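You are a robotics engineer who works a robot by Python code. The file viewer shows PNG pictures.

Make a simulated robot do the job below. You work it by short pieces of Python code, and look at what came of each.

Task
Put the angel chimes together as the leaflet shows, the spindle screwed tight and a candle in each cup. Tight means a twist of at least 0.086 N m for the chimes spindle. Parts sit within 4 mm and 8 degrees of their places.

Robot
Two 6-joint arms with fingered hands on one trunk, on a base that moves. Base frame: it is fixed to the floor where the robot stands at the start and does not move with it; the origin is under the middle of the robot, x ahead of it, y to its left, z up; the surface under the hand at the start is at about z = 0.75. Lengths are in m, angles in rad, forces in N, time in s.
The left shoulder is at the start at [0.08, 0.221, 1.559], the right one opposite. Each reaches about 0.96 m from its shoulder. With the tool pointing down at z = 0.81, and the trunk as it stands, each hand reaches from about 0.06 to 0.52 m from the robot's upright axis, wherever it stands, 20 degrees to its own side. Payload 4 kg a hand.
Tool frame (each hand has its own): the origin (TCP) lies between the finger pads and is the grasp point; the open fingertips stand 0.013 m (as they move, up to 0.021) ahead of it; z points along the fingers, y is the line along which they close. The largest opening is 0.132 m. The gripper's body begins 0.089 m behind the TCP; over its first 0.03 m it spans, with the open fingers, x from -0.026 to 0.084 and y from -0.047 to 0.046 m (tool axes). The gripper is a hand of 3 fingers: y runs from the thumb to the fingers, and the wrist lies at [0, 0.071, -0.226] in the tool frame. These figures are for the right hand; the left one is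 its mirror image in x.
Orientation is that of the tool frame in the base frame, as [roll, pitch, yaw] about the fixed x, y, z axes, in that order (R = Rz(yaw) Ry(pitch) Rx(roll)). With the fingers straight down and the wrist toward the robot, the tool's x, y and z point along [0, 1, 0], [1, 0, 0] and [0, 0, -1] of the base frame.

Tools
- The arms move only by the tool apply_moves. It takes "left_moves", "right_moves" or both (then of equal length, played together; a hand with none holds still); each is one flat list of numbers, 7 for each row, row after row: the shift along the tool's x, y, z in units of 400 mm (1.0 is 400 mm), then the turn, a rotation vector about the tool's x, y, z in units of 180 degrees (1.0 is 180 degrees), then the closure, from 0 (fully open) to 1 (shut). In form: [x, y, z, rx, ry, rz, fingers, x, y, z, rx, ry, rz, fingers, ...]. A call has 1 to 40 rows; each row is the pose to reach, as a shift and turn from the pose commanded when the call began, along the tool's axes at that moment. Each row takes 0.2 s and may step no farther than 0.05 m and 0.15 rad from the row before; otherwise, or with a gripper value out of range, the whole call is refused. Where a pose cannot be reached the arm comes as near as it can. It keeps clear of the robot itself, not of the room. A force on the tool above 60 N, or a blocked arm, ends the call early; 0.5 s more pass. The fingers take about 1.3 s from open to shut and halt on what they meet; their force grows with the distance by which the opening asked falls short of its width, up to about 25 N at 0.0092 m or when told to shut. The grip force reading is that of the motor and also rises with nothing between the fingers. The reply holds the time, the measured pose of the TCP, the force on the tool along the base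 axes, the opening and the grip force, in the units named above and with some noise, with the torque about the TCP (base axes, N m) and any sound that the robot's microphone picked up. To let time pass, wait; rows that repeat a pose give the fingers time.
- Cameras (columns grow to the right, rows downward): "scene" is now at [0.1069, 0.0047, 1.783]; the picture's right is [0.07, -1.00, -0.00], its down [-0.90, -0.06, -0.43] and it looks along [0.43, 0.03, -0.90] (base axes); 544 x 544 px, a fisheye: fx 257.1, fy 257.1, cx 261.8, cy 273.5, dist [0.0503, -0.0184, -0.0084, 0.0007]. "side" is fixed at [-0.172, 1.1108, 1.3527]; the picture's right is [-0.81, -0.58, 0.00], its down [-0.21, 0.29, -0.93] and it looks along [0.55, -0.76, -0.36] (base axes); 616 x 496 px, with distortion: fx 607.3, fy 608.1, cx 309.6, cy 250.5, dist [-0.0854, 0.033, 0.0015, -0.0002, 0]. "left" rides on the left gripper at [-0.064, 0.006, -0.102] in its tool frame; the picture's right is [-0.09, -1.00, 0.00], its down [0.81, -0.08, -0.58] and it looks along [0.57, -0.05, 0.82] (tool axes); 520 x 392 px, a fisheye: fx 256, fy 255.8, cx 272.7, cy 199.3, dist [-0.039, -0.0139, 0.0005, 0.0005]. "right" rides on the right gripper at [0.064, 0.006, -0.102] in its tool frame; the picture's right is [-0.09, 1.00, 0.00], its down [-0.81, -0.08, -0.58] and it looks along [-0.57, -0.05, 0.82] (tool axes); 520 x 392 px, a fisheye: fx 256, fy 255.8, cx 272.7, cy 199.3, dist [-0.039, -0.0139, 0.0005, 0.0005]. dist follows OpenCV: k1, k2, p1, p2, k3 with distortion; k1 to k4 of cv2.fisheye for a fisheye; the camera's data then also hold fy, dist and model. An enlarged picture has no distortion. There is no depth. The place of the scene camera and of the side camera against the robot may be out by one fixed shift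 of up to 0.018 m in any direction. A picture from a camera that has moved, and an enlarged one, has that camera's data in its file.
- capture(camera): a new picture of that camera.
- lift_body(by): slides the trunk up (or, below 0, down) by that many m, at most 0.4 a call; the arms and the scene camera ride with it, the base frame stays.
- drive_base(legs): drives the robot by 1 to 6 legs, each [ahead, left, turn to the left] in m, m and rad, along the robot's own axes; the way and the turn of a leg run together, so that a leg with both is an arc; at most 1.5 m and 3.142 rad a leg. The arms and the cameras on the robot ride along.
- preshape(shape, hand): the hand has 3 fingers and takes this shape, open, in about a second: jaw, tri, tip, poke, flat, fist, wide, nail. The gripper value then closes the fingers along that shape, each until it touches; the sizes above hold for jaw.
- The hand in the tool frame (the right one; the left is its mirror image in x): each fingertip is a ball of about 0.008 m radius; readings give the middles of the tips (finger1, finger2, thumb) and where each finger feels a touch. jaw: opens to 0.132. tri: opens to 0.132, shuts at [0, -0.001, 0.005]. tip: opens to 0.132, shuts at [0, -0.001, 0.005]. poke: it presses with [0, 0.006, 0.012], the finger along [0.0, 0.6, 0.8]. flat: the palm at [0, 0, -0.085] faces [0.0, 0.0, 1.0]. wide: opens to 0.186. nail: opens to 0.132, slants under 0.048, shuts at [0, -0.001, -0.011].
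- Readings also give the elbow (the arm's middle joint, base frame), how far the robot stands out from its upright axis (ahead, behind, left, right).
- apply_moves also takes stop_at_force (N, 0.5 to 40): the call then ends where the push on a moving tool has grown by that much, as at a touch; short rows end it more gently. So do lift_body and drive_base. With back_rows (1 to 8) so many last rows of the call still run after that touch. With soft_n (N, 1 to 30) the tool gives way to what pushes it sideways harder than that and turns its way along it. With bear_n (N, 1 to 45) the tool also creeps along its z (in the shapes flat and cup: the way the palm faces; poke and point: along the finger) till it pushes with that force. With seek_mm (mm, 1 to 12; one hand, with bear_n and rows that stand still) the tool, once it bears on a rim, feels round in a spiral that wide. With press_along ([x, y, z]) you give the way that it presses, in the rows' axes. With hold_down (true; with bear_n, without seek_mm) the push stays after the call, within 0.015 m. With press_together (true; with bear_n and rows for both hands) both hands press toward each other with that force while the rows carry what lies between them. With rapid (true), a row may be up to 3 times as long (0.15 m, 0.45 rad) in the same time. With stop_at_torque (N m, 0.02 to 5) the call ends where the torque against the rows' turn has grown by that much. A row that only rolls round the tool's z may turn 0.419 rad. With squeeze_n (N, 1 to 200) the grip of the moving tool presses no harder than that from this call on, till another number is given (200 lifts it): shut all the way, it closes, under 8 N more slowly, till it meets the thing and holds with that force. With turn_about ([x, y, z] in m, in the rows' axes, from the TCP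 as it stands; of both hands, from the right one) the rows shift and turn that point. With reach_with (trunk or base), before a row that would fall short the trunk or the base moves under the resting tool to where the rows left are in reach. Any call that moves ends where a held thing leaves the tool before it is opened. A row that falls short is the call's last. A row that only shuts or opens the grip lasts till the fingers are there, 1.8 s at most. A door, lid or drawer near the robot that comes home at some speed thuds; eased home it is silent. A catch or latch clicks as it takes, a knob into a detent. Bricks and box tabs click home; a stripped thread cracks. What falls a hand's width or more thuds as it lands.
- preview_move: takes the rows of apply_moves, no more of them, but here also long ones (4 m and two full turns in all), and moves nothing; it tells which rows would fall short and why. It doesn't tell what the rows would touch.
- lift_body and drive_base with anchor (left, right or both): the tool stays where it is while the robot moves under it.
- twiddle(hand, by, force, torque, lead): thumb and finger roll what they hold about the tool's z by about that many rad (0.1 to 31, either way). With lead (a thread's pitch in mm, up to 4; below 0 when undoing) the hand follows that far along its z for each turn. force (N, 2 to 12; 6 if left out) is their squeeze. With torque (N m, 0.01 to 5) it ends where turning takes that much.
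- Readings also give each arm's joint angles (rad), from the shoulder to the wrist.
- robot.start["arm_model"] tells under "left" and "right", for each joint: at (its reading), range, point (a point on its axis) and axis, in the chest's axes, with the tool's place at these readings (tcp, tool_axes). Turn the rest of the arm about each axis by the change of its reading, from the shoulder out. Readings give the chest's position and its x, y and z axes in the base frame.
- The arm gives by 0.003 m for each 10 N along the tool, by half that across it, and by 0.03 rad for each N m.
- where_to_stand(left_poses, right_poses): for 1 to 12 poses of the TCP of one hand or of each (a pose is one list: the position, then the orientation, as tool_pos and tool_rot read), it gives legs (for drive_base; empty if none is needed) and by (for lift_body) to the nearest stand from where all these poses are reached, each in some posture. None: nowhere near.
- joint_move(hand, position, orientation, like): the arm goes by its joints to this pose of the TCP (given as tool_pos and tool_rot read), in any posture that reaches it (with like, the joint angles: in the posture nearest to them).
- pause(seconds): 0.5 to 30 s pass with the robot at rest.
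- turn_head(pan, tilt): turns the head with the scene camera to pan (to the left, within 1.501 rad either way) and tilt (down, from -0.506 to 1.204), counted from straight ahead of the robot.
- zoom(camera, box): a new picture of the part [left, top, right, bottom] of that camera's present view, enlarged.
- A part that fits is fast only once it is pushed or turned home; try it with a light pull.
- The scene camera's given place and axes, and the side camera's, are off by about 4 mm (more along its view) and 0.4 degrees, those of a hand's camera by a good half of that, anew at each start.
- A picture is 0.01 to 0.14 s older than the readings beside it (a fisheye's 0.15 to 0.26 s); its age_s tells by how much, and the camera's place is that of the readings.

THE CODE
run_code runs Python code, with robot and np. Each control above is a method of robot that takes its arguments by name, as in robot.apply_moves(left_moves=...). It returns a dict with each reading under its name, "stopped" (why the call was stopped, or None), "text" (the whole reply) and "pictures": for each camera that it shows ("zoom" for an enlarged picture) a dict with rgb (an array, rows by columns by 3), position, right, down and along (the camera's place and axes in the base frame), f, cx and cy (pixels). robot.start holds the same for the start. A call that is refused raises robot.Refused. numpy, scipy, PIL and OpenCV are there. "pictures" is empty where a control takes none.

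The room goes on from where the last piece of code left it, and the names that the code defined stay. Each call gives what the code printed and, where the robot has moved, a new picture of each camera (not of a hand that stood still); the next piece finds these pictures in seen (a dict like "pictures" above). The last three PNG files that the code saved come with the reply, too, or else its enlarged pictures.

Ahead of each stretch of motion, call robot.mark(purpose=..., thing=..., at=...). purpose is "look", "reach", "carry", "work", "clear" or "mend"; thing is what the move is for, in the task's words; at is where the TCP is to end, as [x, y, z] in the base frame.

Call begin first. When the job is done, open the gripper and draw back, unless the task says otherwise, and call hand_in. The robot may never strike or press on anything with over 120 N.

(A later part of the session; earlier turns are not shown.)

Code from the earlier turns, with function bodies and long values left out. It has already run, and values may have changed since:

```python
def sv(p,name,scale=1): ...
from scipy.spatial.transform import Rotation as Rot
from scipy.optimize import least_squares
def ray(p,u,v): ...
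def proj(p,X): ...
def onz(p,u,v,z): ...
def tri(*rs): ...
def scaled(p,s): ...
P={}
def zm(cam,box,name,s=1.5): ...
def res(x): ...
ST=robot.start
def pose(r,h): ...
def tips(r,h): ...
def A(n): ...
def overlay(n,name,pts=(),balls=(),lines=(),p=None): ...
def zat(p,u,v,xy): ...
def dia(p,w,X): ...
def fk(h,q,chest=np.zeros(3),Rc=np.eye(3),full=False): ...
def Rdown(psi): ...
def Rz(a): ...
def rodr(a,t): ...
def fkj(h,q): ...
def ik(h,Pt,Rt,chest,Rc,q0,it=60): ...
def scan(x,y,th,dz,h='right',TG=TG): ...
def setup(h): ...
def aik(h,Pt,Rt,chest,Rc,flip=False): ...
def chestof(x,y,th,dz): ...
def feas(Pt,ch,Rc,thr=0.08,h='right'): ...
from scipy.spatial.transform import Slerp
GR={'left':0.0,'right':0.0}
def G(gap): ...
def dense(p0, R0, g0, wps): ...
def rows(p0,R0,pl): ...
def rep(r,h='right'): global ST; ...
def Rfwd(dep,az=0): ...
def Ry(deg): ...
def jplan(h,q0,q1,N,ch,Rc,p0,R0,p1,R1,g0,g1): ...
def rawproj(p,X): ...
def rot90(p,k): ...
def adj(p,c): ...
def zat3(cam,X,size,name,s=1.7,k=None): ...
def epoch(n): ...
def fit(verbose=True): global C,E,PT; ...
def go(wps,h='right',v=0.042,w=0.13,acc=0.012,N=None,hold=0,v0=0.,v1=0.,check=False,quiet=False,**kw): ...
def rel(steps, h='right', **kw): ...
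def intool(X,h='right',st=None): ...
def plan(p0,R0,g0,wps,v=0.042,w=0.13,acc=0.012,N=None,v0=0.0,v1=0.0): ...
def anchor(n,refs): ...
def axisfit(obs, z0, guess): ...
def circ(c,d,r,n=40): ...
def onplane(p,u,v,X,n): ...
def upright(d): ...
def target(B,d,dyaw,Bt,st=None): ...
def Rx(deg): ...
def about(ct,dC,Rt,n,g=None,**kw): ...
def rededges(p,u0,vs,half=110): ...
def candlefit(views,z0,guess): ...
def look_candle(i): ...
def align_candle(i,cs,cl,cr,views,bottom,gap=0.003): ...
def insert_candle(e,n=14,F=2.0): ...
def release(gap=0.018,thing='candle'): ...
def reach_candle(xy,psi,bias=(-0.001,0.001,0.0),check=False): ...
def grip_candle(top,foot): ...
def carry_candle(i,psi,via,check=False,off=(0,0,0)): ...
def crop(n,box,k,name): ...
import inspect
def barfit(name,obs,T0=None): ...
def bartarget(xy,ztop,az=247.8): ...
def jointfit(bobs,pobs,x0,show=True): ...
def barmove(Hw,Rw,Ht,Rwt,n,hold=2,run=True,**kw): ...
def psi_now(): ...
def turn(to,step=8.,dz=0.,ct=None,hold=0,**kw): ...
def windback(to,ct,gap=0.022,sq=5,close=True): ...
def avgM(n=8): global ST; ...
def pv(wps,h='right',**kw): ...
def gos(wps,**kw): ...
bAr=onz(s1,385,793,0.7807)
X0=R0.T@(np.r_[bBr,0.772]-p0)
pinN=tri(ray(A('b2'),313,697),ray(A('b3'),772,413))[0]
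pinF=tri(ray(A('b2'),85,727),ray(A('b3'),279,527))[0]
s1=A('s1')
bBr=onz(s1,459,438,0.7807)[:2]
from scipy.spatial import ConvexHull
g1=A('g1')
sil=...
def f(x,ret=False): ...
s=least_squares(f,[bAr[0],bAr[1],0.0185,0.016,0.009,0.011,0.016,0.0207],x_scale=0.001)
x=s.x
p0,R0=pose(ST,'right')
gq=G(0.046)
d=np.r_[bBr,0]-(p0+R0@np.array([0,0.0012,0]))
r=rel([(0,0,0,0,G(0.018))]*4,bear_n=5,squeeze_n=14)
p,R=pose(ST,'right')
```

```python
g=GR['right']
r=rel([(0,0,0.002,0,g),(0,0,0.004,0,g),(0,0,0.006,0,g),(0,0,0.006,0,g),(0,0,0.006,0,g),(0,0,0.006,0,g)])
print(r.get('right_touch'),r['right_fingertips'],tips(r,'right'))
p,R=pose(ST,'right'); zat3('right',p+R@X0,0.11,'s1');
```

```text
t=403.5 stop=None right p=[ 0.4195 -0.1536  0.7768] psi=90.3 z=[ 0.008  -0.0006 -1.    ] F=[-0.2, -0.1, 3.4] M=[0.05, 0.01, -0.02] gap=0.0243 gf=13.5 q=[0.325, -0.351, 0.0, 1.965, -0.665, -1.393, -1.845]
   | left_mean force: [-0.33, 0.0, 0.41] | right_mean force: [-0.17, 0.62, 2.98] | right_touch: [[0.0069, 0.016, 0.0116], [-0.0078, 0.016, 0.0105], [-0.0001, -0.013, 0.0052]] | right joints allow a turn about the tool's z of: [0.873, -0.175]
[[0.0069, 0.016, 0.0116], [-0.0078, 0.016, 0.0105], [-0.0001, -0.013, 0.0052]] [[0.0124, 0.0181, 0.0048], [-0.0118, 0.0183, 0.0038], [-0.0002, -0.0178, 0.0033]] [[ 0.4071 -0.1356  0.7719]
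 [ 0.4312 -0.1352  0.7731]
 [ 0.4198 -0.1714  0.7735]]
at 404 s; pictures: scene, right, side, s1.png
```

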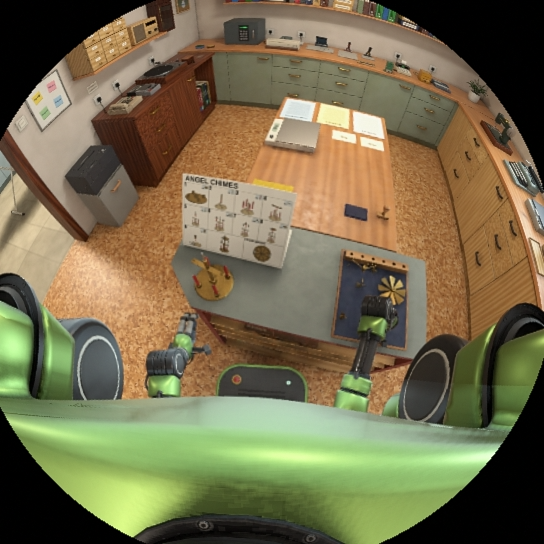

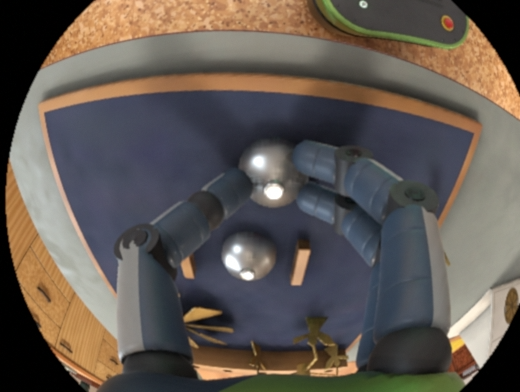

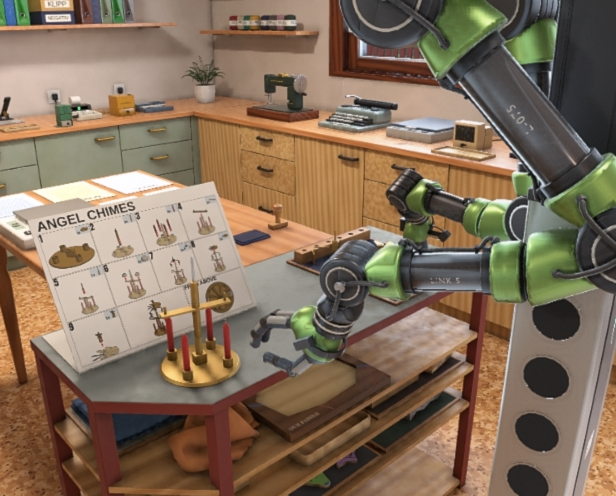

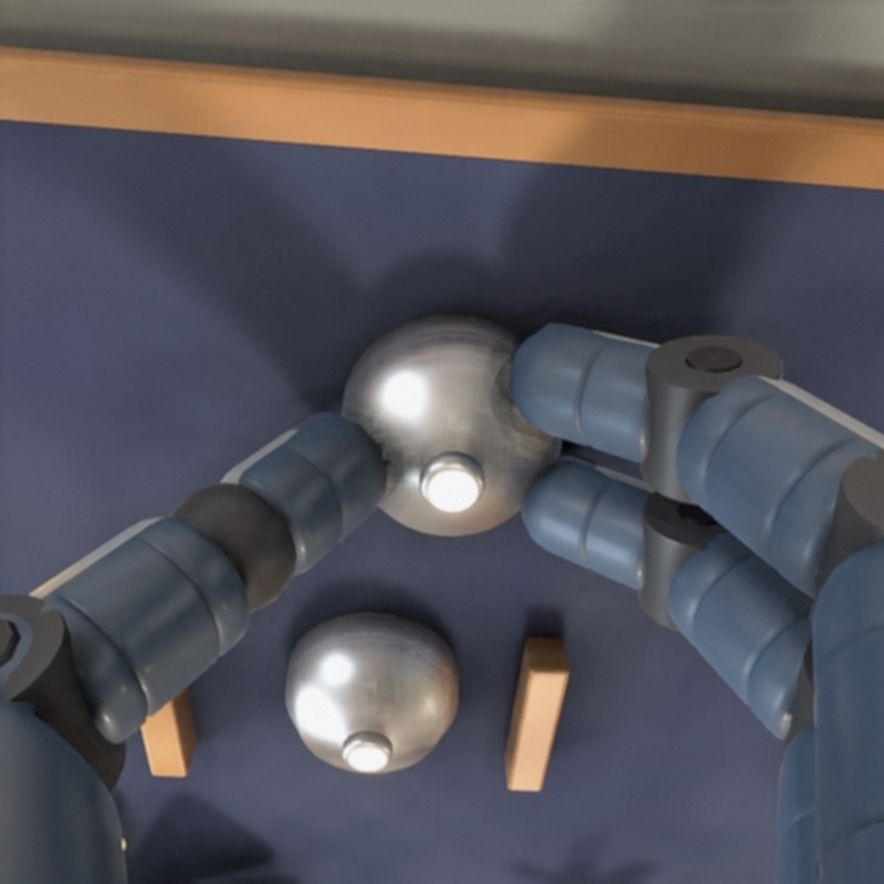

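```python
zat3('scene',[0.44,-0.07,0.76],0.24,'f1'); zat3('right',[0.42,-0.04,0.76],0.16,'f2');
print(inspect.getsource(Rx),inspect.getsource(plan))
```

```text
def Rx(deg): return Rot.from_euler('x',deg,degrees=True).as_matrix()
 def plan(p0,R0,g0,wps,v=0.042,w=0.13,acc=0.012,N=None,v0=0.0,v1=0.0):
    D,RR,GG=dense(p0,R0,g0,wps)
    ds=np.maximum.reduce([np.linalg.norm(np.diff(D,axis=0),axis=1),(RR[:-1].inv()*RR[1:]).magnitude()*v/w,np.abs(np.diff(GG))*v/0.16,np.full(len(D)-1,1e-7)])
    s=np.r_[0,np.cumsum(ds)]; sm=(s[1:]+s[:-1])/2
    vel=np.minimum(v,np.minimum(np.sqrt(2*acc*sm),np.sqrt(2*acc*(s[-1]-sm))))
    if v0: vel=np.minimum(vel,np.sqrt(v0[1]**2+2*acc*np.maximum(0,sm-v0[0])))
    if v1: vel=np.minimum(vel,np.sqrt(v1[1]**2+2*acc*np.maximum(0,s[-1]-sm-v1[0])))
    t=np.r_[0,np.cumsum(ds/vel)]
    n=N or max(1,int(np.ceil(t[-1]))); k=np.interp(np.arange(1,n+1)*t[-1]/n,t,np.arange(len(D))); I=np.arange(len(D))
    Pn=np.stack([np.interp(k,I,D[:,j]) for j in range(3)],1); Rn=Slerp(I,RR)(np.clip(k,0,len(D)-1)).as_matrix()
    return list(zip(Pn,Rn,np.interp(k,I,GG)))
at 404 s; pictures: f1.png, f2.png
```

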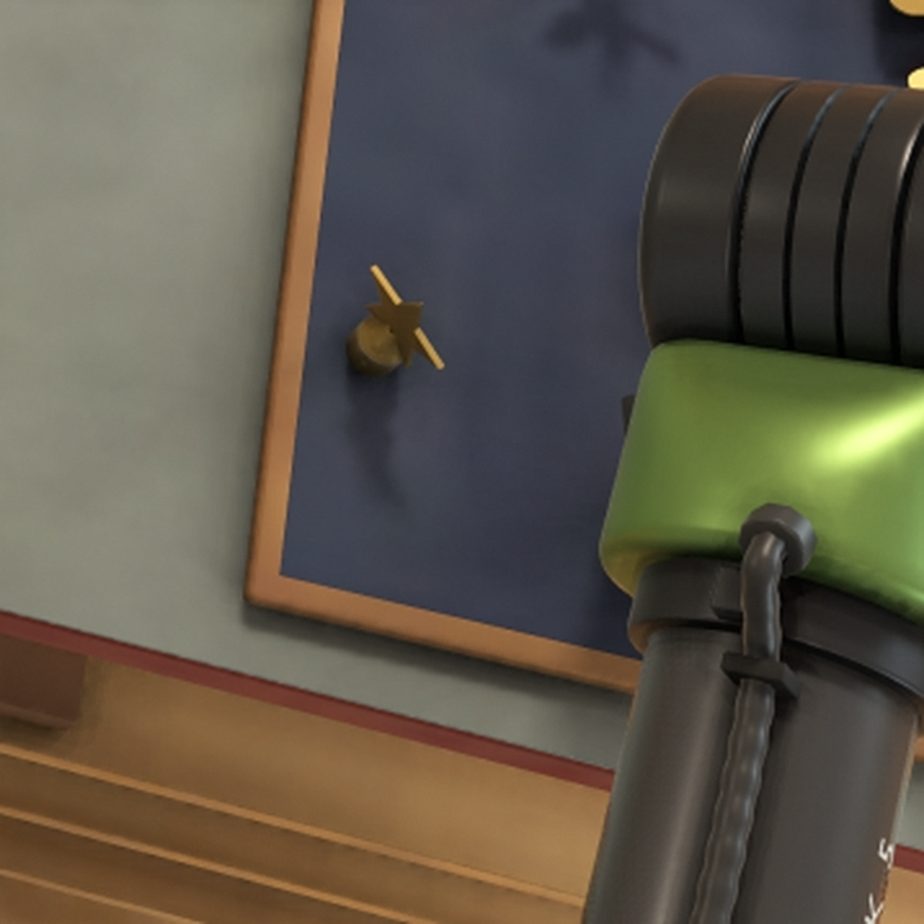

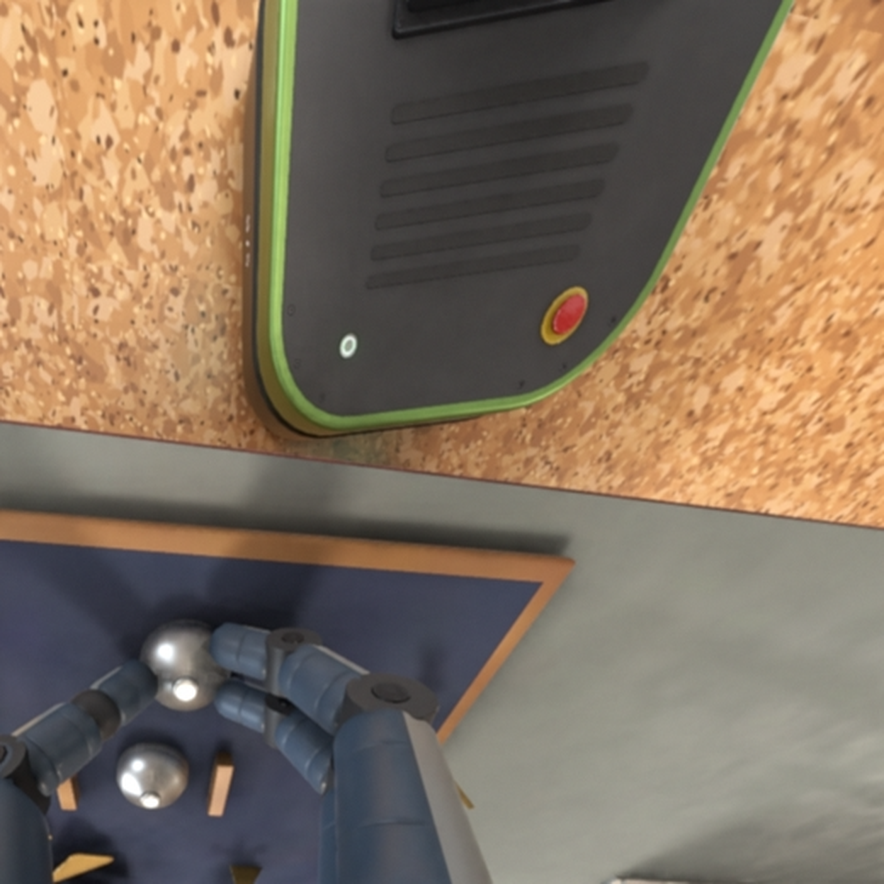

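```python
f1=A('f1'); f2=A('f2')
a0=onz(f1,281,575,0.761); a1=onz(f1,345,0,0.761); o0=onz(f1,250,595,0.761); o1=onz(f1,321,0,0.761); print(a0,a1,o0,o1)
print(onz(f2,541,582,0.759),onz(f2,574,561,0.759),onz(f2,443,745,0.759), 'star',onz(f1,372,350,0.763))
EA=(a1-a0)/np.linalg.norm(a1-a0); EN=np.array([-EA[1],EA[0],0]); print(EA,EN,np.degrees(np.arctan2(EN[1],EN[0])),(o0-a0)@EN)
def Rroll(psi,roll):  # roll>0: fingers' side lower
    return Rdown(psi)@Rx(roll)
print(Rroll(80,13))
cor=onz(f2,574,561,0.759)
for al in (0.03,0.04):
  Cb=cor+EA*al-EN*0.009
  for psi in (70,80):
    print(al,psi,Cb,pv([(np.r_[Cb[:2],0.773],Rdown(psi),0.77),(np.r_[Cb[:2],0.768],Rroll(psi,13),0.77),(np.r_[Cb[:2],0.82],Rroll(psi,13),0.77)])[:200])
```

```text
[ 0.3981 -0.0248  0.761 ] [ 0.5718 -0.0536  0.761 ] [ 0.392 -0.016  0.761] [ 0.5713 -0.0464  0.761 ]
[ 0.4009 -0.0243  0.759 ] [ 0.3944 -0.0168  0.759 ] [ 0.481  -0.0293  0.759 ] star [ 0.4634 -0.0536  0.763 ]
[ 0.9866 -0.1632  0.    ] [0.1632 0.9866 0.    ] 80.60772665127628 0.007693430299766019
[[-0.9848  0.1692 -0.0391]
 [ 0.1736  0.9596 -0.2215]
 [ 0.     -0.225  -0.9744]]
0.03 70 [ 0.4225 -0.0306  0.759 ] right hand would fall short: row 7, 8, 9, 10 (row 7: joint 5 at its end (1 is at the shoulder); short by 0.004 m and 0.07 rad; the last pose is in reach with the trunk moved by 0.1 m; with reach_with 
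0.03 80 [ 0.4225 -0.0306  0.759 ] right hand would fall short: row 8, 9 (row 8: joint 5 at its end (1 is at the shoulder); short by 0.01 m and 0.0 rad; the last pose is in reach with the trunk moved by 0.05 m; with reach_with the robo
0.04 70 [ 0.4324 -0.0322  0.759 ] right hand would fall short: row 7, 8, 9, 10 (row 7: joint 5 at its end (1 is at the shoulder); short by 0.003 m and 0.07 rad; the last pose is in reach with the trunk moved by 0.1 m; with reach_with 
0.04 80 [ 0.4324 -0.0322  0.759 ] right hand would fall short: row 8, 9 (row 8: joint 5 at its end (1 is at the shoulder); short by 0.005 m and 0.0 rad; the last pose is in reach with the trunk moved by 0.05 m; with reach_with the rob
at 404 s; pictures: scene, side
```

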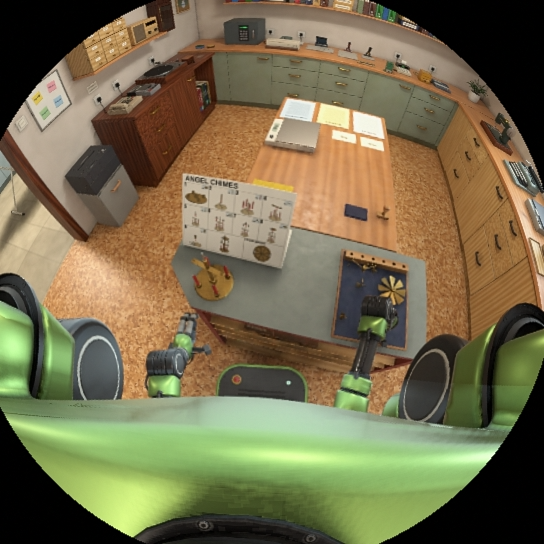

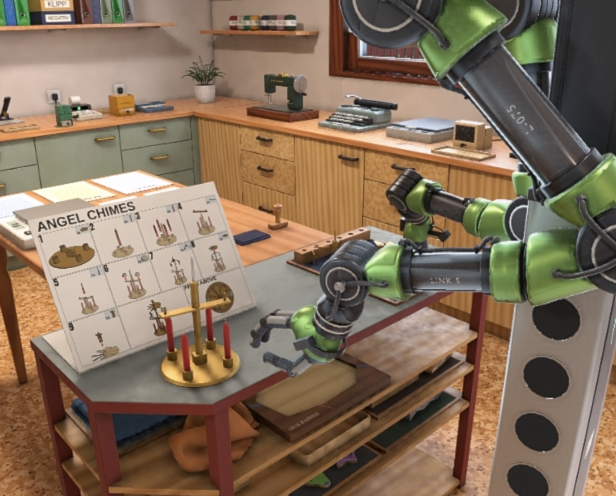

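```python
ch=np.array(ST['chest position']); Rc=np.array(ST['chest axes']).T
Cb=cor+EA*0.032-EN*0.008
for dz in (0,0.05,0.08,0.12):
    c_=ch+[0,0,dz]; print('dz',dz)
    print(' edge',[(psi,round(float(aik('right',np.r_[Cb[:2],0.768],Rroll(psi,13),c_,Rc)[1]),2)) for psi in (80,85,90,95,100)])
    print(' mid ',[(psi,round(float(aik('right',np.array([0.50,0.18,0.88]),Rroll(psi,13),c_,Rc)[1]),2)) for psi in (110,120,130,140,150,160,170)])
    for nm,pn in (('N',pinN),('F',pinF)):
        print(' pin'+nm,[(psi,round(float(aik('right',np.r_[pn[:2],0.91],Rroll(psi,13),c_,Rc)[1]),2)) for psi in range(120,230,10)])
    print(' top ',[(psi,round(float(aik('right',np.array([0.574,0.424,1.04]),Rdown(psi),c_,Rc)[1]),2)) for psi in range(120,230,10)])
    print(' A   ',[(psi,round(float(aik('right',np.r_[bAr[:2],0.772],Rdown(psi),c_,Rc)[1]),2)) for psi in (100,120,130,137,145)],' fan',round(float(aik('right',np.array([0.5786,-0.269,0.785]),Rdown(100),c_,Rc)[1]),2))
```

```text
dz 0
 edge [(80, 0.05), (85, 0.11), (90, 0.17), (95, 0.23), (100, 0.3)]
 mid  [(110, -0.1), (120, 0.02), (130, 0.14), (140, 0.27), (150, 0.41), (160, 0.52), (170, 0.48)]
 pinN [(120, -0.03), (130, 0.07), (140, 0.19), (150, 0.3), (160, 0.42), (170, 0.54), (180, 0.66), (190, 0.63), (200, 0.44), (210, 0.22), (220, -0.01)]
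 pinF [(120, -0.33), (130, -0.15), (140, 0.14), (150, 0.36), (160, 0.51), (170, 0.64), (180, 0.74), (190, 0.75), (200, 0.56), (210, 0.34), (220, 0.09)]
 top  [(120, -0.16), (130, -0.08), (140, 0.01), (150, 0.1), (160, 0.18), (170, 0.25), (180, 0.32), (190, 0.38), (200, 0.28), (210, 0.13), (220, -0.03)]
 A    [(100, 0.7), (120, 0.64), (130, 0.42), (137, 0.25), (145, 0.04)]  fan 0.77
dz 0.05
 edge [(80, 0.15), (85, 0.21), (90, 0.26), (95, 0.32), (100, 0.38)]
 mid  [(110, -0.02), (120, 0.1), (130, 0.23), (140, 0.36), (150, 0.5), (160, 0.65), (170, 0.61)]
 pinN [(120, 0.06), (130, 0.16), (140, 0.27), (150, 0.39), (160, 0.51), (170, 0.64), (180, 0.76), (190, 0.72), (200, 0.52), (210, 0.28), (220, 0.01)]
 pinF [(120, -0.53), (130, -0.35), (140, -0.17), (150, 0.1), (160, 0.32), (170, 0.48), (180, 0.6), (190, 0.69), (200, 0.65), (210, 0.41), (220, 0.12)]
 top  [(120, -0.08), (130, 0.0), (140, 0.09), (150, 0.18), (160, 0.27), (170, 0.35), (180, 0.42), (190, 0.48), (200, 0.32), (210, 0.16), (220, -0.02)]
 A    [(100, 0.82), (120, 0.72), (130, 0.48), (137, 0.3), (145, 0.06)]  fan 0.85
dz 0.08
 edge [(80, 0.21), (85, 0.27), (90, 0.32), (95, 0.38), (100, 0.44)]
 mid  [(110, 0.04), (120, 0.15), (130, 0.28), (140, 0.41), (150, 0.56), (160, 0.71), (170, 0.7)]
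 pinN [(120, 0.13), (130, 0.22), (140, 0.32), (150, 0.44), (160, 0.56), (170, 0.69), (180, 0.83), (190, 0.78), (200, 0.57), (210, 0.31), (220, 0.02)]
 pinF [(120, -0.66), (130, -0.49), (140, -0.31), (150, -0.13), (160, 0.16), (170, 0.35), (180, 0.48), (190, 0.58), (200, 0.66), (210, 0.46), (220, 0.15)]
 top  [(120, -0.03), (130, 0.06), (140, 0.15), (150, 0.24), (160, 0.32), (170, 0.41), (180, 0.49), (190, 0.52), (200, 0.35), (210, 0.17), (220, -0.01)]
 A    [(100, 0.89), (120, 0.78), (130, 0.53), (137, 0.33), (145, 0.08)]  fan 0.73
dz 0.12
 edge [(80, 0.3), (85, 0.35), (90, 0.4), (95, 0.46), (100, 0.51)]
 mid  [(110, 0.12), (120, 0.23), (130, 0.35), (140, 0.49), (150, 0.63), (160, 0.78), (170, 0.82)]
 pinN [(120, 0.22), (130, 0.31), (140, 0.4), (150, 0.52), (160, 0.64), (170, 0.77), (180, 0.89), (190, 0.87), (200, 0.65), (210, 0.38), (220, 0.04)]
 pinF [(120, -0.85), (130, -0.69), (140, -0.51), (150, -0.34), (160, -0.16), (170, 0.09), (180, 0.29), (190, 0.41), (200, 0.5), (210, 0.56), (220, 0.21)]
 top  [(120, 0.05), (130, 0.14), (140, 0.22), (150, 0.31), (160, 0.4), (170, 0.49), (180, 0.57), (190, 0.56), (200, 0.38), (210, 0.2), (220, 0.0)]
 A    [(100, 0.91), (120, 0.87), (130, 0.61), (137, 0.39), (145, 0.11)]  fan 0.54
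at 404 s; pictures: none, as the robot has not moved
```

```python
p0,R0=pose(ST,'right'); Cb=cor+EA*0.019-EN*0.010; print(Cb)
Rs=Rdown(90); pe=np.r_[Cb[:2],0.7742]-Rs@np.array([0,0.0015,0])
print(pv([(pe,Rs,0.8),(np.r_[Cb[:2],0.769],Rroll(90,13),0.8),(np.r_[Cb[:2]+[0.003,0.005],0.80],Rroll(95,13),0.8),(np.array([0.47,0.08,0.86]),Rroll(125,13),0.8)]))
print(pv([(pe,Rs,0.8)]))
```

```text
[ 0.4115 -0.0298  0.759 ]
every row is in reach
every row is in reach
at 404 s; pictures: scene, side
```

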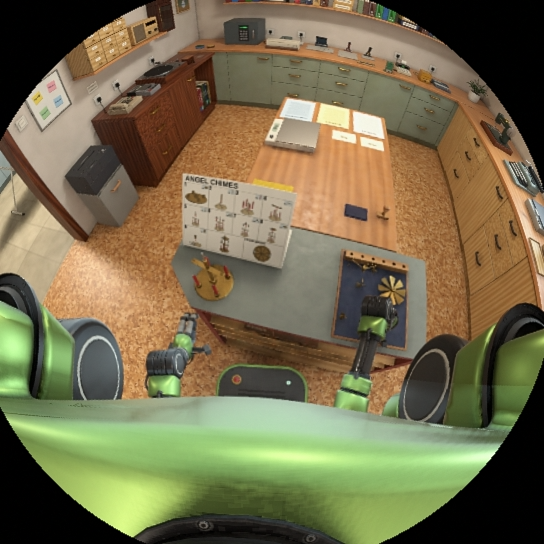

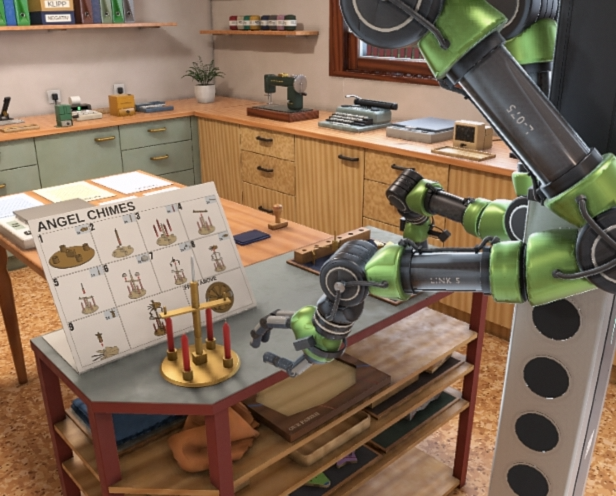

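```python
robot.mark(purpose='carry',thing='bell',at=[float(x) for x in pe])
r=rel([(0,0,0,0,G(0.036)),(0,0,-0.003,0,G(0.036)),(0,0,-0.003,0,G(0.02))],squeeze_n=3); print(r.get('right_touch'),r['right_fingertips'])
tt=r.get('right_touch')
if tt and all(t is not None for t in tt):
    r=go([(pe+[0.001,-0.02,0.0005],Rs,GR['right'],0.01),(pe,Rs,GR['right'])],v=0.012,acc=0.003,hold=2); print(r.get('right_touch'),r['right_fingertips'])
p,R=pose(ST,'right'); zat3('right',p+R@np.array([0,0,0.004]),0.11,'s1'); zat3('scene',p,0.12,'f1');
```

```text
t=405.4 stop=None right p=[ 0.4187 -0.157   0.7728] psi=90.3 z=[ 0.006  -0.0006 -1.    ] F=[-0.3, 0.7, 0.4] M=[-0.01, -0.01, -0.01] gap=0.0288 gf=2.8 q=[0.325, -0.351, 0.0, 1.951, -0.667, -1.382, -1.838]
   | right_touch: [[0.008, 0.0156, 0.0079], [-0.0091, 0.0172, 0.007], [-0.0001, -0.0175, 0.007]] | right joints allow a turn about the tool's z of: [0.873, -0.175]
[[0.008, 0.0156, 0.0079], [-0.0091, 0.0172, 0.007], [-0.0001, -0.0175, 0.007]] [[0.0119, 0.0224, 0.0049], [-0.0122, 0.023, 0.0047], [-0.0001, -0.024, 0.0048]]
t=409.0 stop=None right p=[ 0.4125 -0.0305  0.7757] psi=89.9 z=[ 0.003  -0.0046 -1.    ] F=[-0.1, -1.3, 3.1] M=[-0.03, -0.01, -0.02] gap=0.0272 gf=2.7 q=[-0.201, -0.386, 0.0, 1.983, -0.693, -1.723, -1.428]
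   | left_mean force: [-0.17, -0.07, -0.13] | right_mean force: [0.39, -0.85, 2.08] | right_touch: [[0.0074, 0.0148, 0.0078], [-0.0091, 0.0153, 0.0092], [-0.0006, -0.0161, 0.0069]] | right joints allow a turn about the tool's z of: [0.524, -1.396]
[[0.0074, 0.0148, 0.0078], [-0.0091, 0.0153, 0.0092], [-0.0006, -0.0161, 0.0069]] [[0.0117, 0.0184, 0.0041], [-0.0121, 0.0215, 0.0058], [-0.0005, -0.022, 0.0035]]
at 409 s; pictures: scene, right, side, s1.png, f1.png
```

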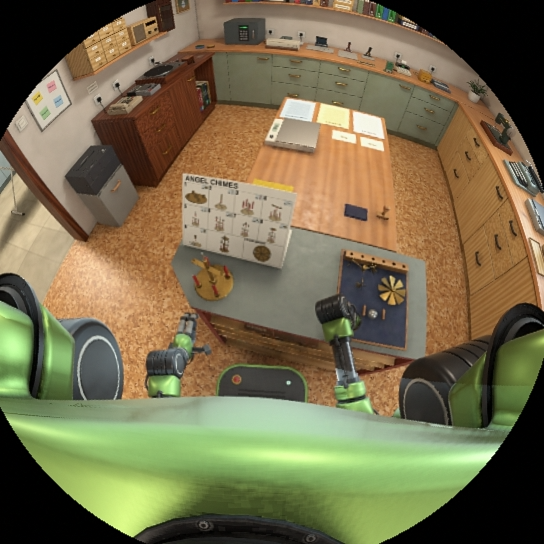

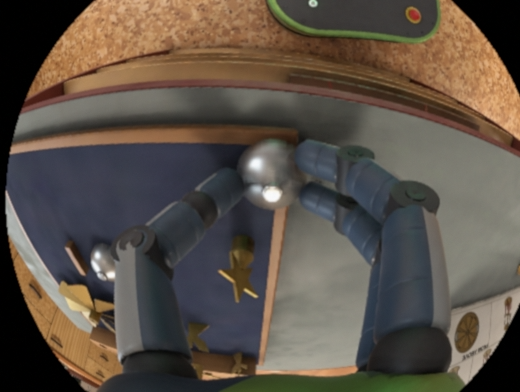

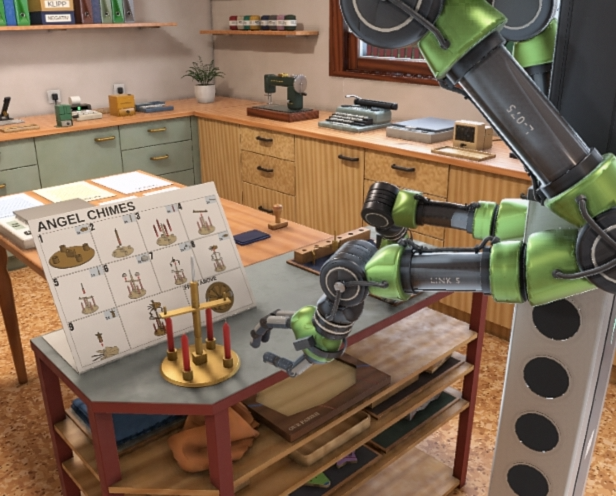

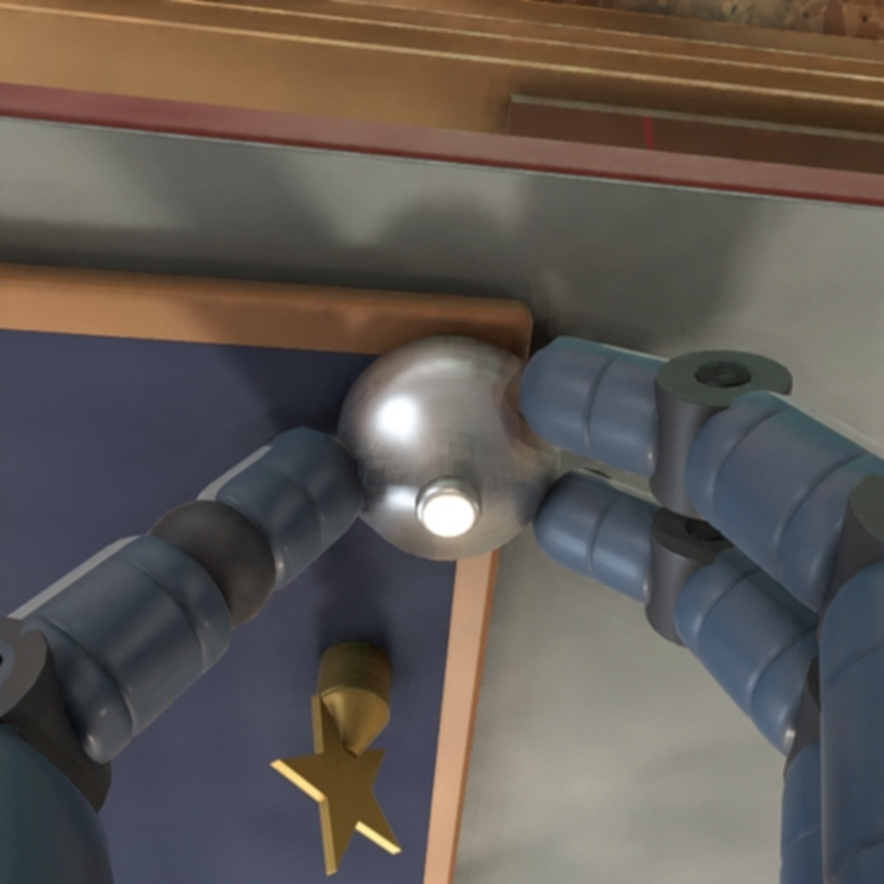

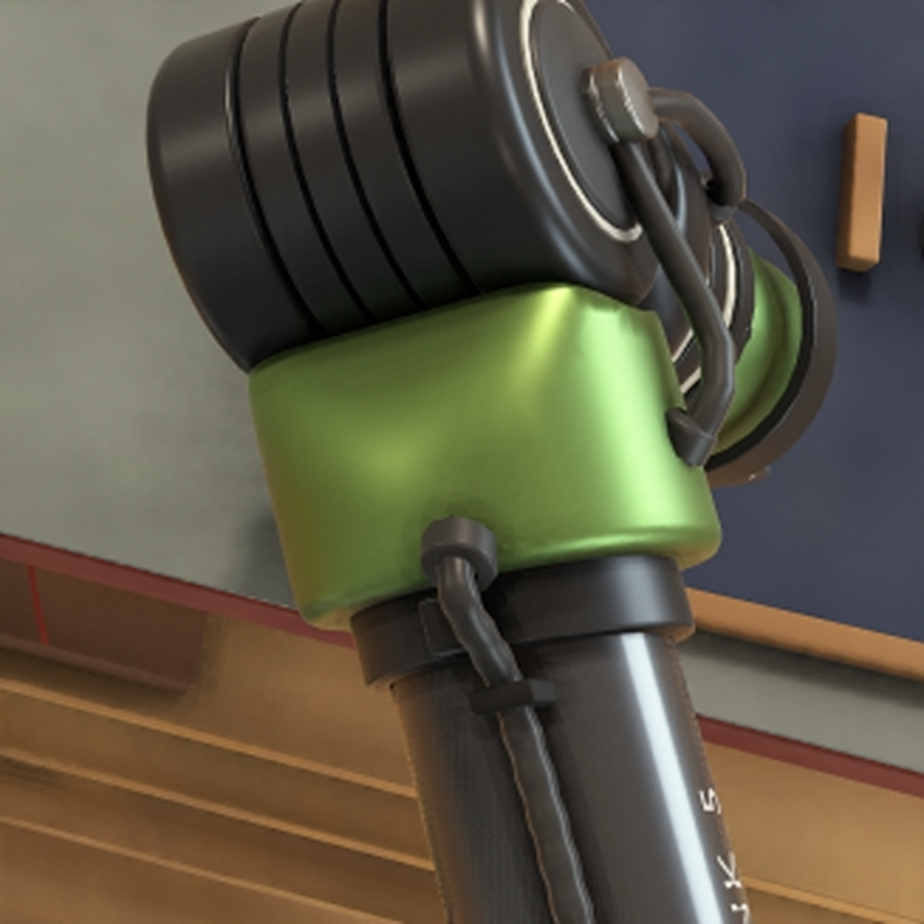

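```python
s1=A('s1'); Kb=onz(s1,448,515,0.7802); ed=[onz(s1,u,v,0.759) for u,v in((496,552),(449,884),(530,335))]; print(Kb,intool(Kb),[round(float((e-Kb)@EN),4) for e in ed])
print('star',onz(s1,355,678,0.759),onz(s1,331,875,0.803))
```

```text
[ 0.4154 -0.0303  0.7802] [-0.0029  0.0002 -0.0045] [0.0104, 0.0092, 0.0114]
star [ 0.4691 -0.055   0.759 ] [ 0.4692 -0.0548  0.803 ]
at 409 s; pictures: none, as the robot has not moved
```

```python
def edgegrip(Kb,d,psi=90,zt=0.7685):
    p0,R0=pose(ST,'right'); sh=EN*(d-0.0085); Bc=Kb+sh; Rt=Rroll(psi,13); y=Rdown(psi)[:,1]
    pt=np.r_[Bc[:2],zt]+y*0.001+Rdown(psi)[:,0]*0.0008; go_=G(0.039); g=GR['right']
    pl=[(p0+sh,R0,g),(p0+sh,R0,go_)]; sl=Slerp([0,1],Rot.from_matrix(np.array([R0,Rt])))
    pa=pt+[0,0,0.004]
    for t in (0.2,0.45,0.75,1): pl.append((p0+sh+t*(pa-p0-sh),sl(t).as_matrix(),go_))
    pl+=[(pt+[0,0,0.002],Rt,go_),(pt,Rt,go_),(pt-[0,0,0.0015],Rt,go_),(pt-[0,0,0.003],Rt,go_)]
    r=robot.apply_moves(right_moves=rows(p0,R0,pl),stop_at_force=2.5); GR['right']=go_; rep(r); print(r.get('right_touch'),tips(r,'right')); return r
robot.mark(purpose='reach',thing='bell',at=[float(Kb[0]),float(Kb[1]+0.003),0.769])
r=edgegrip(Kb,0.0103)
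p,R=pose(ST,'right'); zat3('right',p+R@np.array([0,0,0.004]),0.11,'s1');
```

```text
t=412.0 stop=stopped in row 9 (right hand): the force on the tool changed by as much as was asked; the commanded pose now lies on the row's line, as far along as the tool got right p=[ 0.4156 -0.0281  0.7704] psi=90.1 z=[-0.0016 -0.2169 -0.9762] F=[0.0, 0.4, 0.9] M=[-0.03, 0.01, 0.03] gap=0.0393 gf=0.0 q=[-0.389, -0.332, 0.0, 1.868, -0.869, -1.859, -1.299]
   | right joints allow a turn about the tool's z of: [0.175, -1.571] | stopped in row 9 (right hand): the force on the tool changed by as much as was asked; the commanded pose now lies on the row's line, as far along as the tool got
None [[ 0.4027 -0.0029  0.7597]
 [ 0.4279 -0.0032  0.7582]
 [ 0.4159 -0.0575  0.773 ]]
at 412 s; pictures: scene, right, side, s1.png
```

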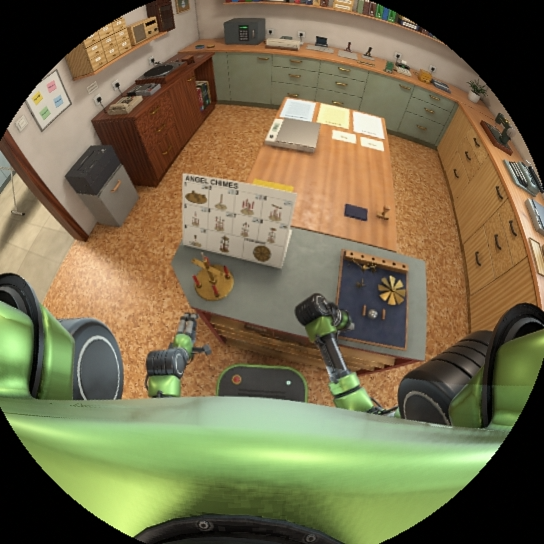

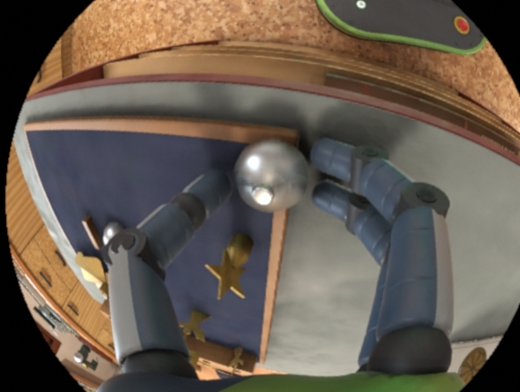

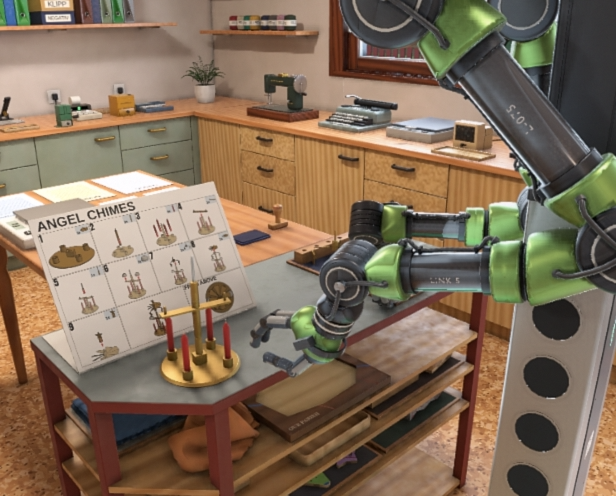

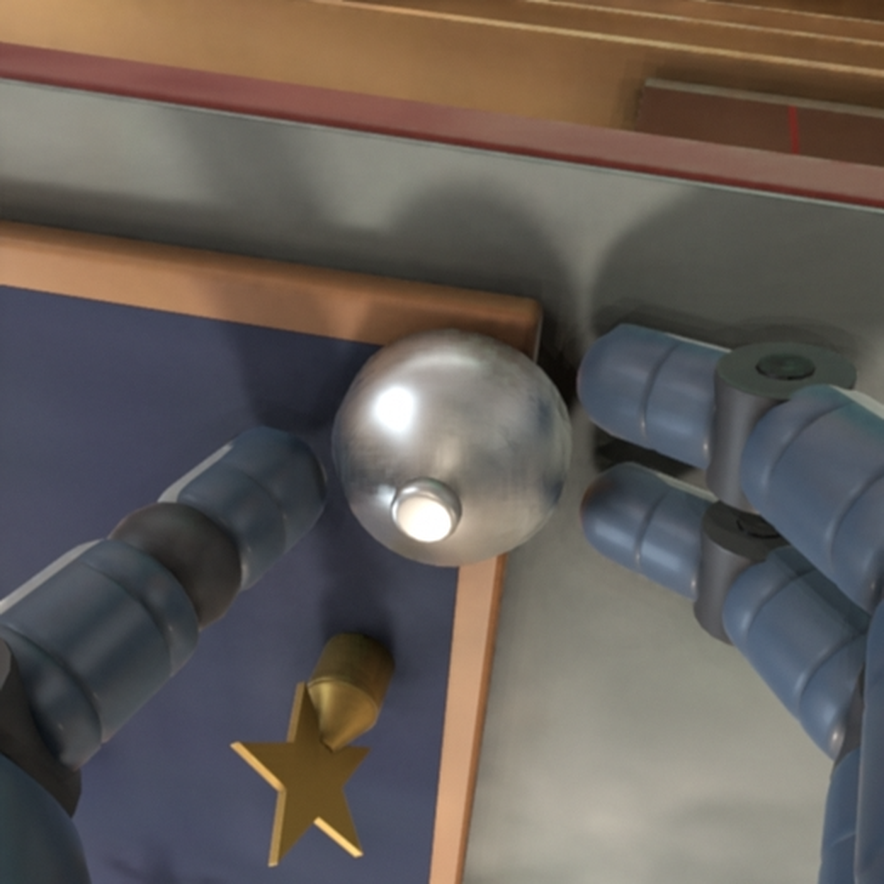

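```python
r=rel([(0,0,0,0,G(0.018))],squeeze_n=10)
print(r.get('right_touch'),r['right_fingertips'],tips(r,'right'))
p,R=pose(ST,'right'); print([p+R@np.array(t) for t in r['right_touch'] if t is not None]); zat3('right',p+R@np.array([0,0,0.004]),0.11,'s0');
```

```text
t=413.0 stop=None right p=[ 0.4155 -0.0281  0.7702] psi=90.1 z=[-0.0016 -0.2188 -0.9758] F=[-1.3, 0.1, 0.8] M=[-0.02, -0.04, -0.03] gap=0.0309 gf=10.5 q=[-0.389, -0.332, 0.0, 1.868, -0.871, -1.859, -1.297]
   | left_mean force: [0.1, -0.16, -0.02] | right_mean force: [0.17, -0.11, 0.41] | right_touch: [[0.0101, 0.0162, 0.0067], [-0.009, 0.0162, 0.0063], [0.0, -0.0171, 0.0048]] | right joints allow a turn about the tool's z of: [0.175, -1.571]
[[0.0101, 0.0162, 0.0067], [-0.009, 0.0162, 0.0063], [0.0, -0.0171, 0.0048]] [[0.0126, 0.0223, 0.0049], [-0.0115, 0.022, 0.0052], [-0.0002, -0.0229, 0.003]] [[ 0.4028 -0.0074  0.7606]
 [ 0.4269 -0.0078  0.7603]
 [ 0.4157 -0.0511  0.7723]]
[array([ 0.4054, -0.0138,  0.7601]), array([ 0.4245, -0.0137,  0.7605]), array([ 0.4155, -0.0458,  0.7693])]
at 413 s; pictures: scene, right, side, s0.png
```

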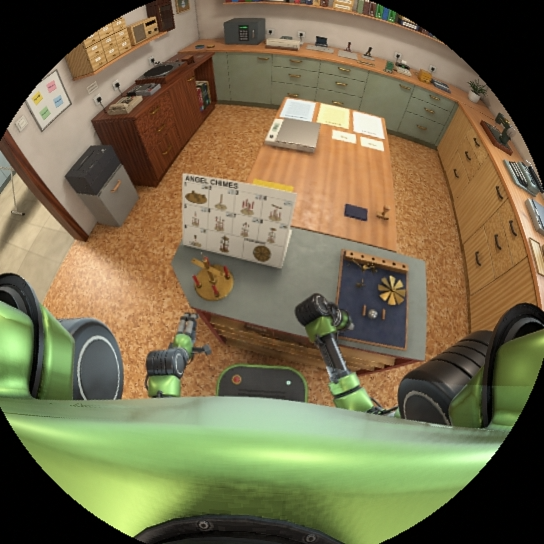

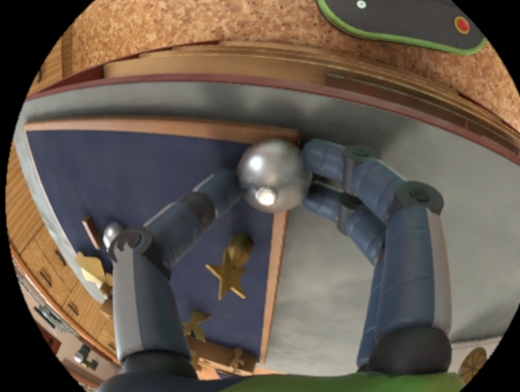

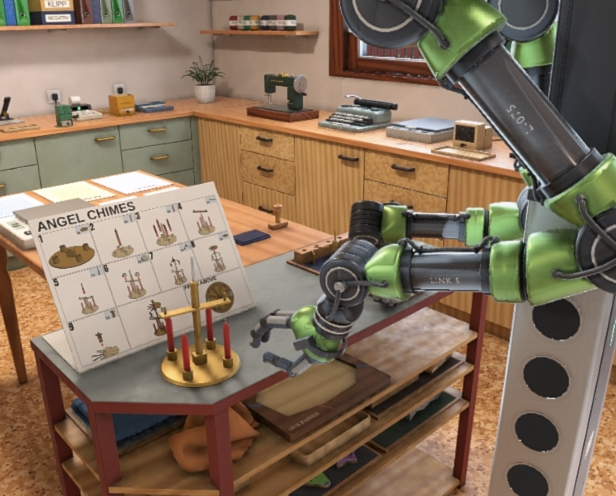

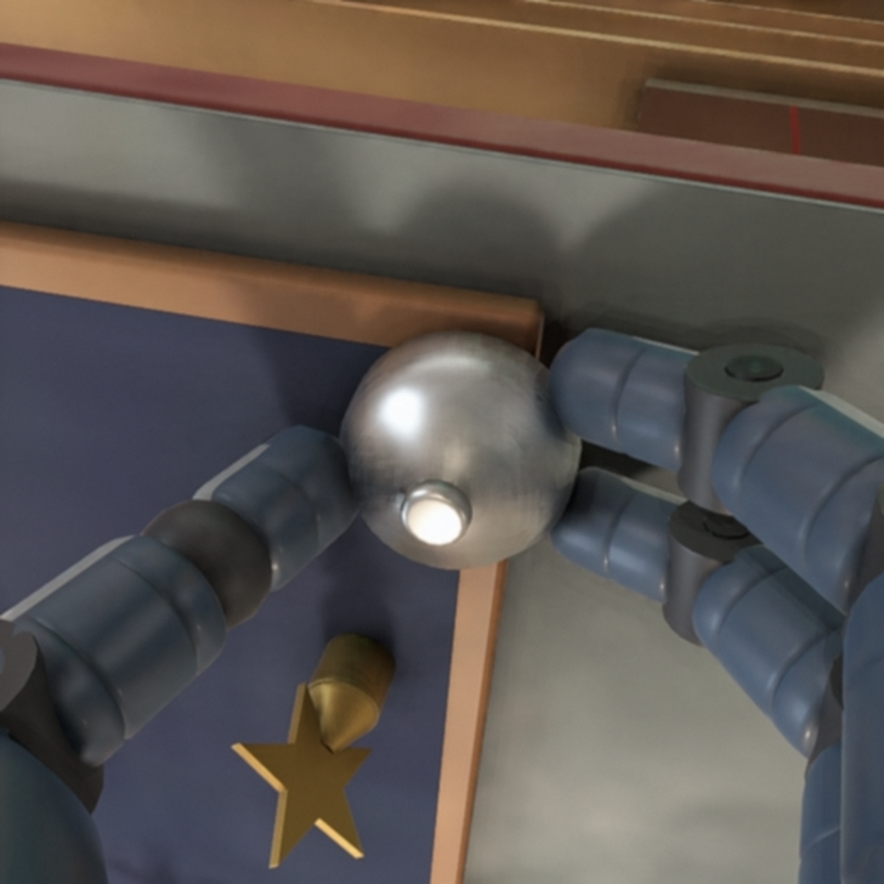

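```python
p0,R0=pose(ST,'right')
robot.mark(purpose='carry',thing='bell',at=[float(pinN[0]),float(pinN[1]),0.887])
r=go([(p0+[0.001,0.002,0.016],R0,GR['right'])],v=0.008,acc=0.004,hold=4)
print(r.get('right_touch'),r['right_fingertips'])
p,R=pose(ST,'right'); zat3('right',p+R@np.array([0,0,0.004]),0.11,'s1');
```

```text
t=414.6 stop=None right p=[ 0.4155 -0.0245  0.7856] psi=90.1 z=[-0.0016 -0.2188 -0.9758] F=[-0.4, -0.3, -0.2] M=[0.01, 0.01, 0.05] gap=0.0304 gf=10.5 q=[-0.394, -0.332, 0.0, 1.913, -0.88, -1.892, -1.33]
   | left_mean force: [0.3, -0.14, 0.08] | right_mean force: [0.18, -0.14, -0.2] | right_touch: [[0.0107, 0.017, 0.0071], [-0.0091, 0.0158, 0.0055], [-0.0001, -0.0168, 0.0047]] | right joints allow a turn about the tool's z of: [0.175, -1.571]
[[0.0107, 0.017, 0.0071], [-0.0091, 0.0158, 0.0055], [-0.0001, -0.0168, 0.0047]] [[0.0126, 0.0223, 0.0049], [-0.0115, 0.022, 0.0052], [-0.0002, -0.0229, 0.003]]
at 415 s; pictures: scene, right, side, s1.png
```

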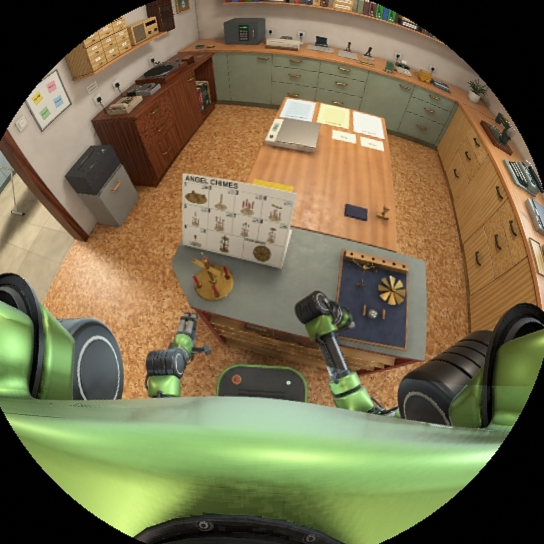

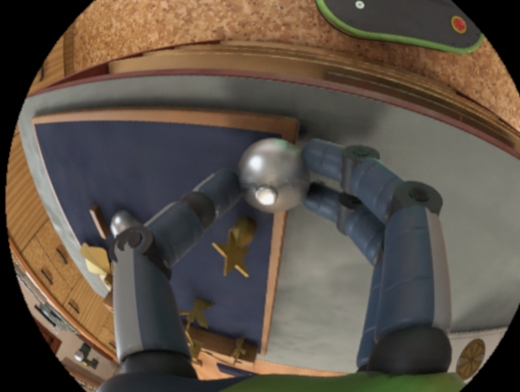

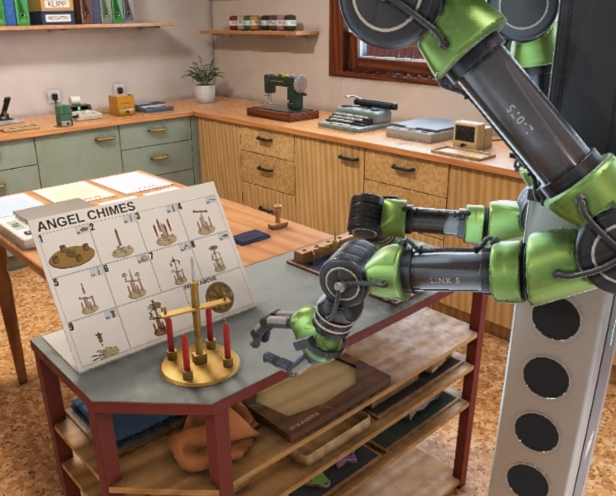

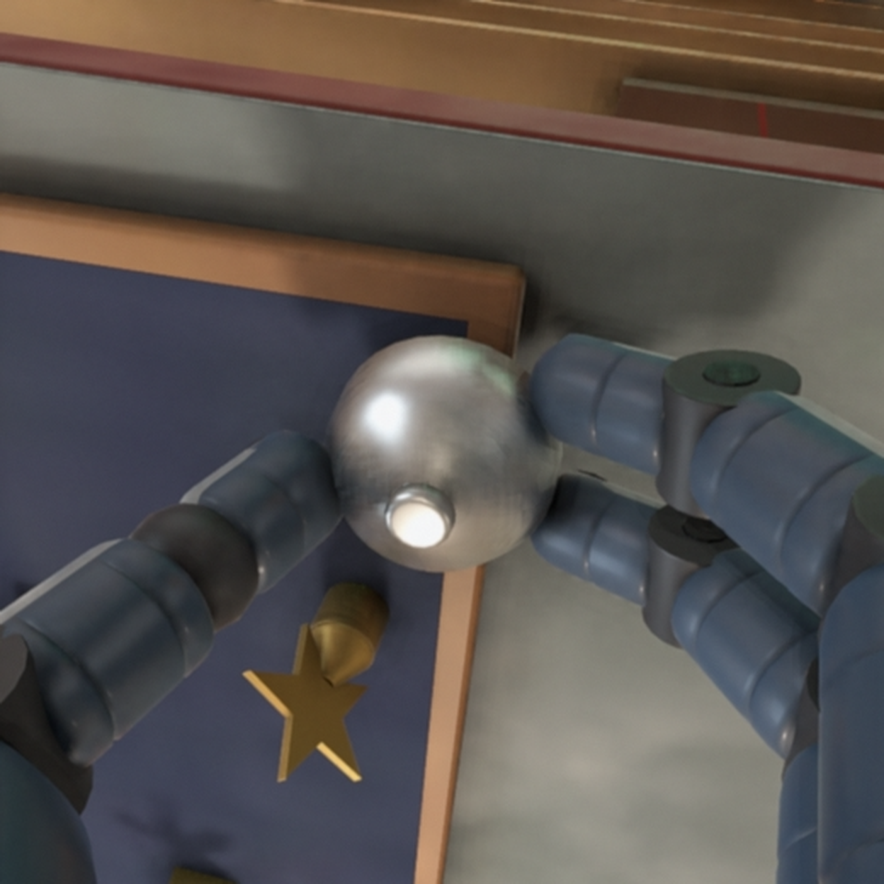

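```python
p0,R0=pose(ST,'right'); g=GR['right']
bell_t=Rot.from_euler('xyz',P['s0']['st']['right_tool_rot']).as_matrix().T@np.array([-0.0005,-0.0012,-0.0117]); print(bell_t)
def Ry_(psi): return Rz(np.radians(psi-90.1))@R0
Rt=Ry_(160); pt=pinN+[0.0005,0.0015,0.010]-Rt@bell_t
wps=[(np.array([0.45,0.04,0.81]),Ry_(110),g,0.04),(np.array([0.52,0.25,0.90]),Ry_(150),g,0.06),(pt+[0,-0.005,0.02],Rt,g,0.012),(pt,Rt,g)]
r=gos(wps,v=0.032,acc=0.006,v1=(0.02,0.008),hold=2); print(r.get('right_touch'))
X=pinN+[0,0,0.012]
zat3('right',X,0.11,'s1'); zat3('left',X,0.08,'c2'); zat3('side',X,0.10,'c3');
```

```text
[0.0005 0.0014 0.0117]
every row is in reach
t=420.2 stop=None right p=[0.5512 0.3747 0.9094] psi=160.2 z=[ 0.2086 -0.0752 -0.9751] F=[1.0, 0.2, -0.3] M=[0.04, 0.02, 0.01] gap=0.0297 gf=10.1 q=[-1.014, 0.325, 0.0, 1.55, -0.897, -1.597, -1.936]
   | left_mean force: [0.16, -0.18, 0.09] | right_mean force: [0.08, 0.02, -0.1] | right_touch: [[0.01, 0.0168, 0.0074], [-0.0095, 0.0154, 0.0057], [0.0005, -0.0166, 0.0052]] | right joints allow a turn about the tool's z of: [0.698, -1.047]
[[0.01, 0.0168, 0.0074], [-0.0095, 0.0154, 0.0057], [0.0005, -0.0166, 0.0052]]
at 420 s; pictures: scene, right, side, s1.png, c2.png, c3.png
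```

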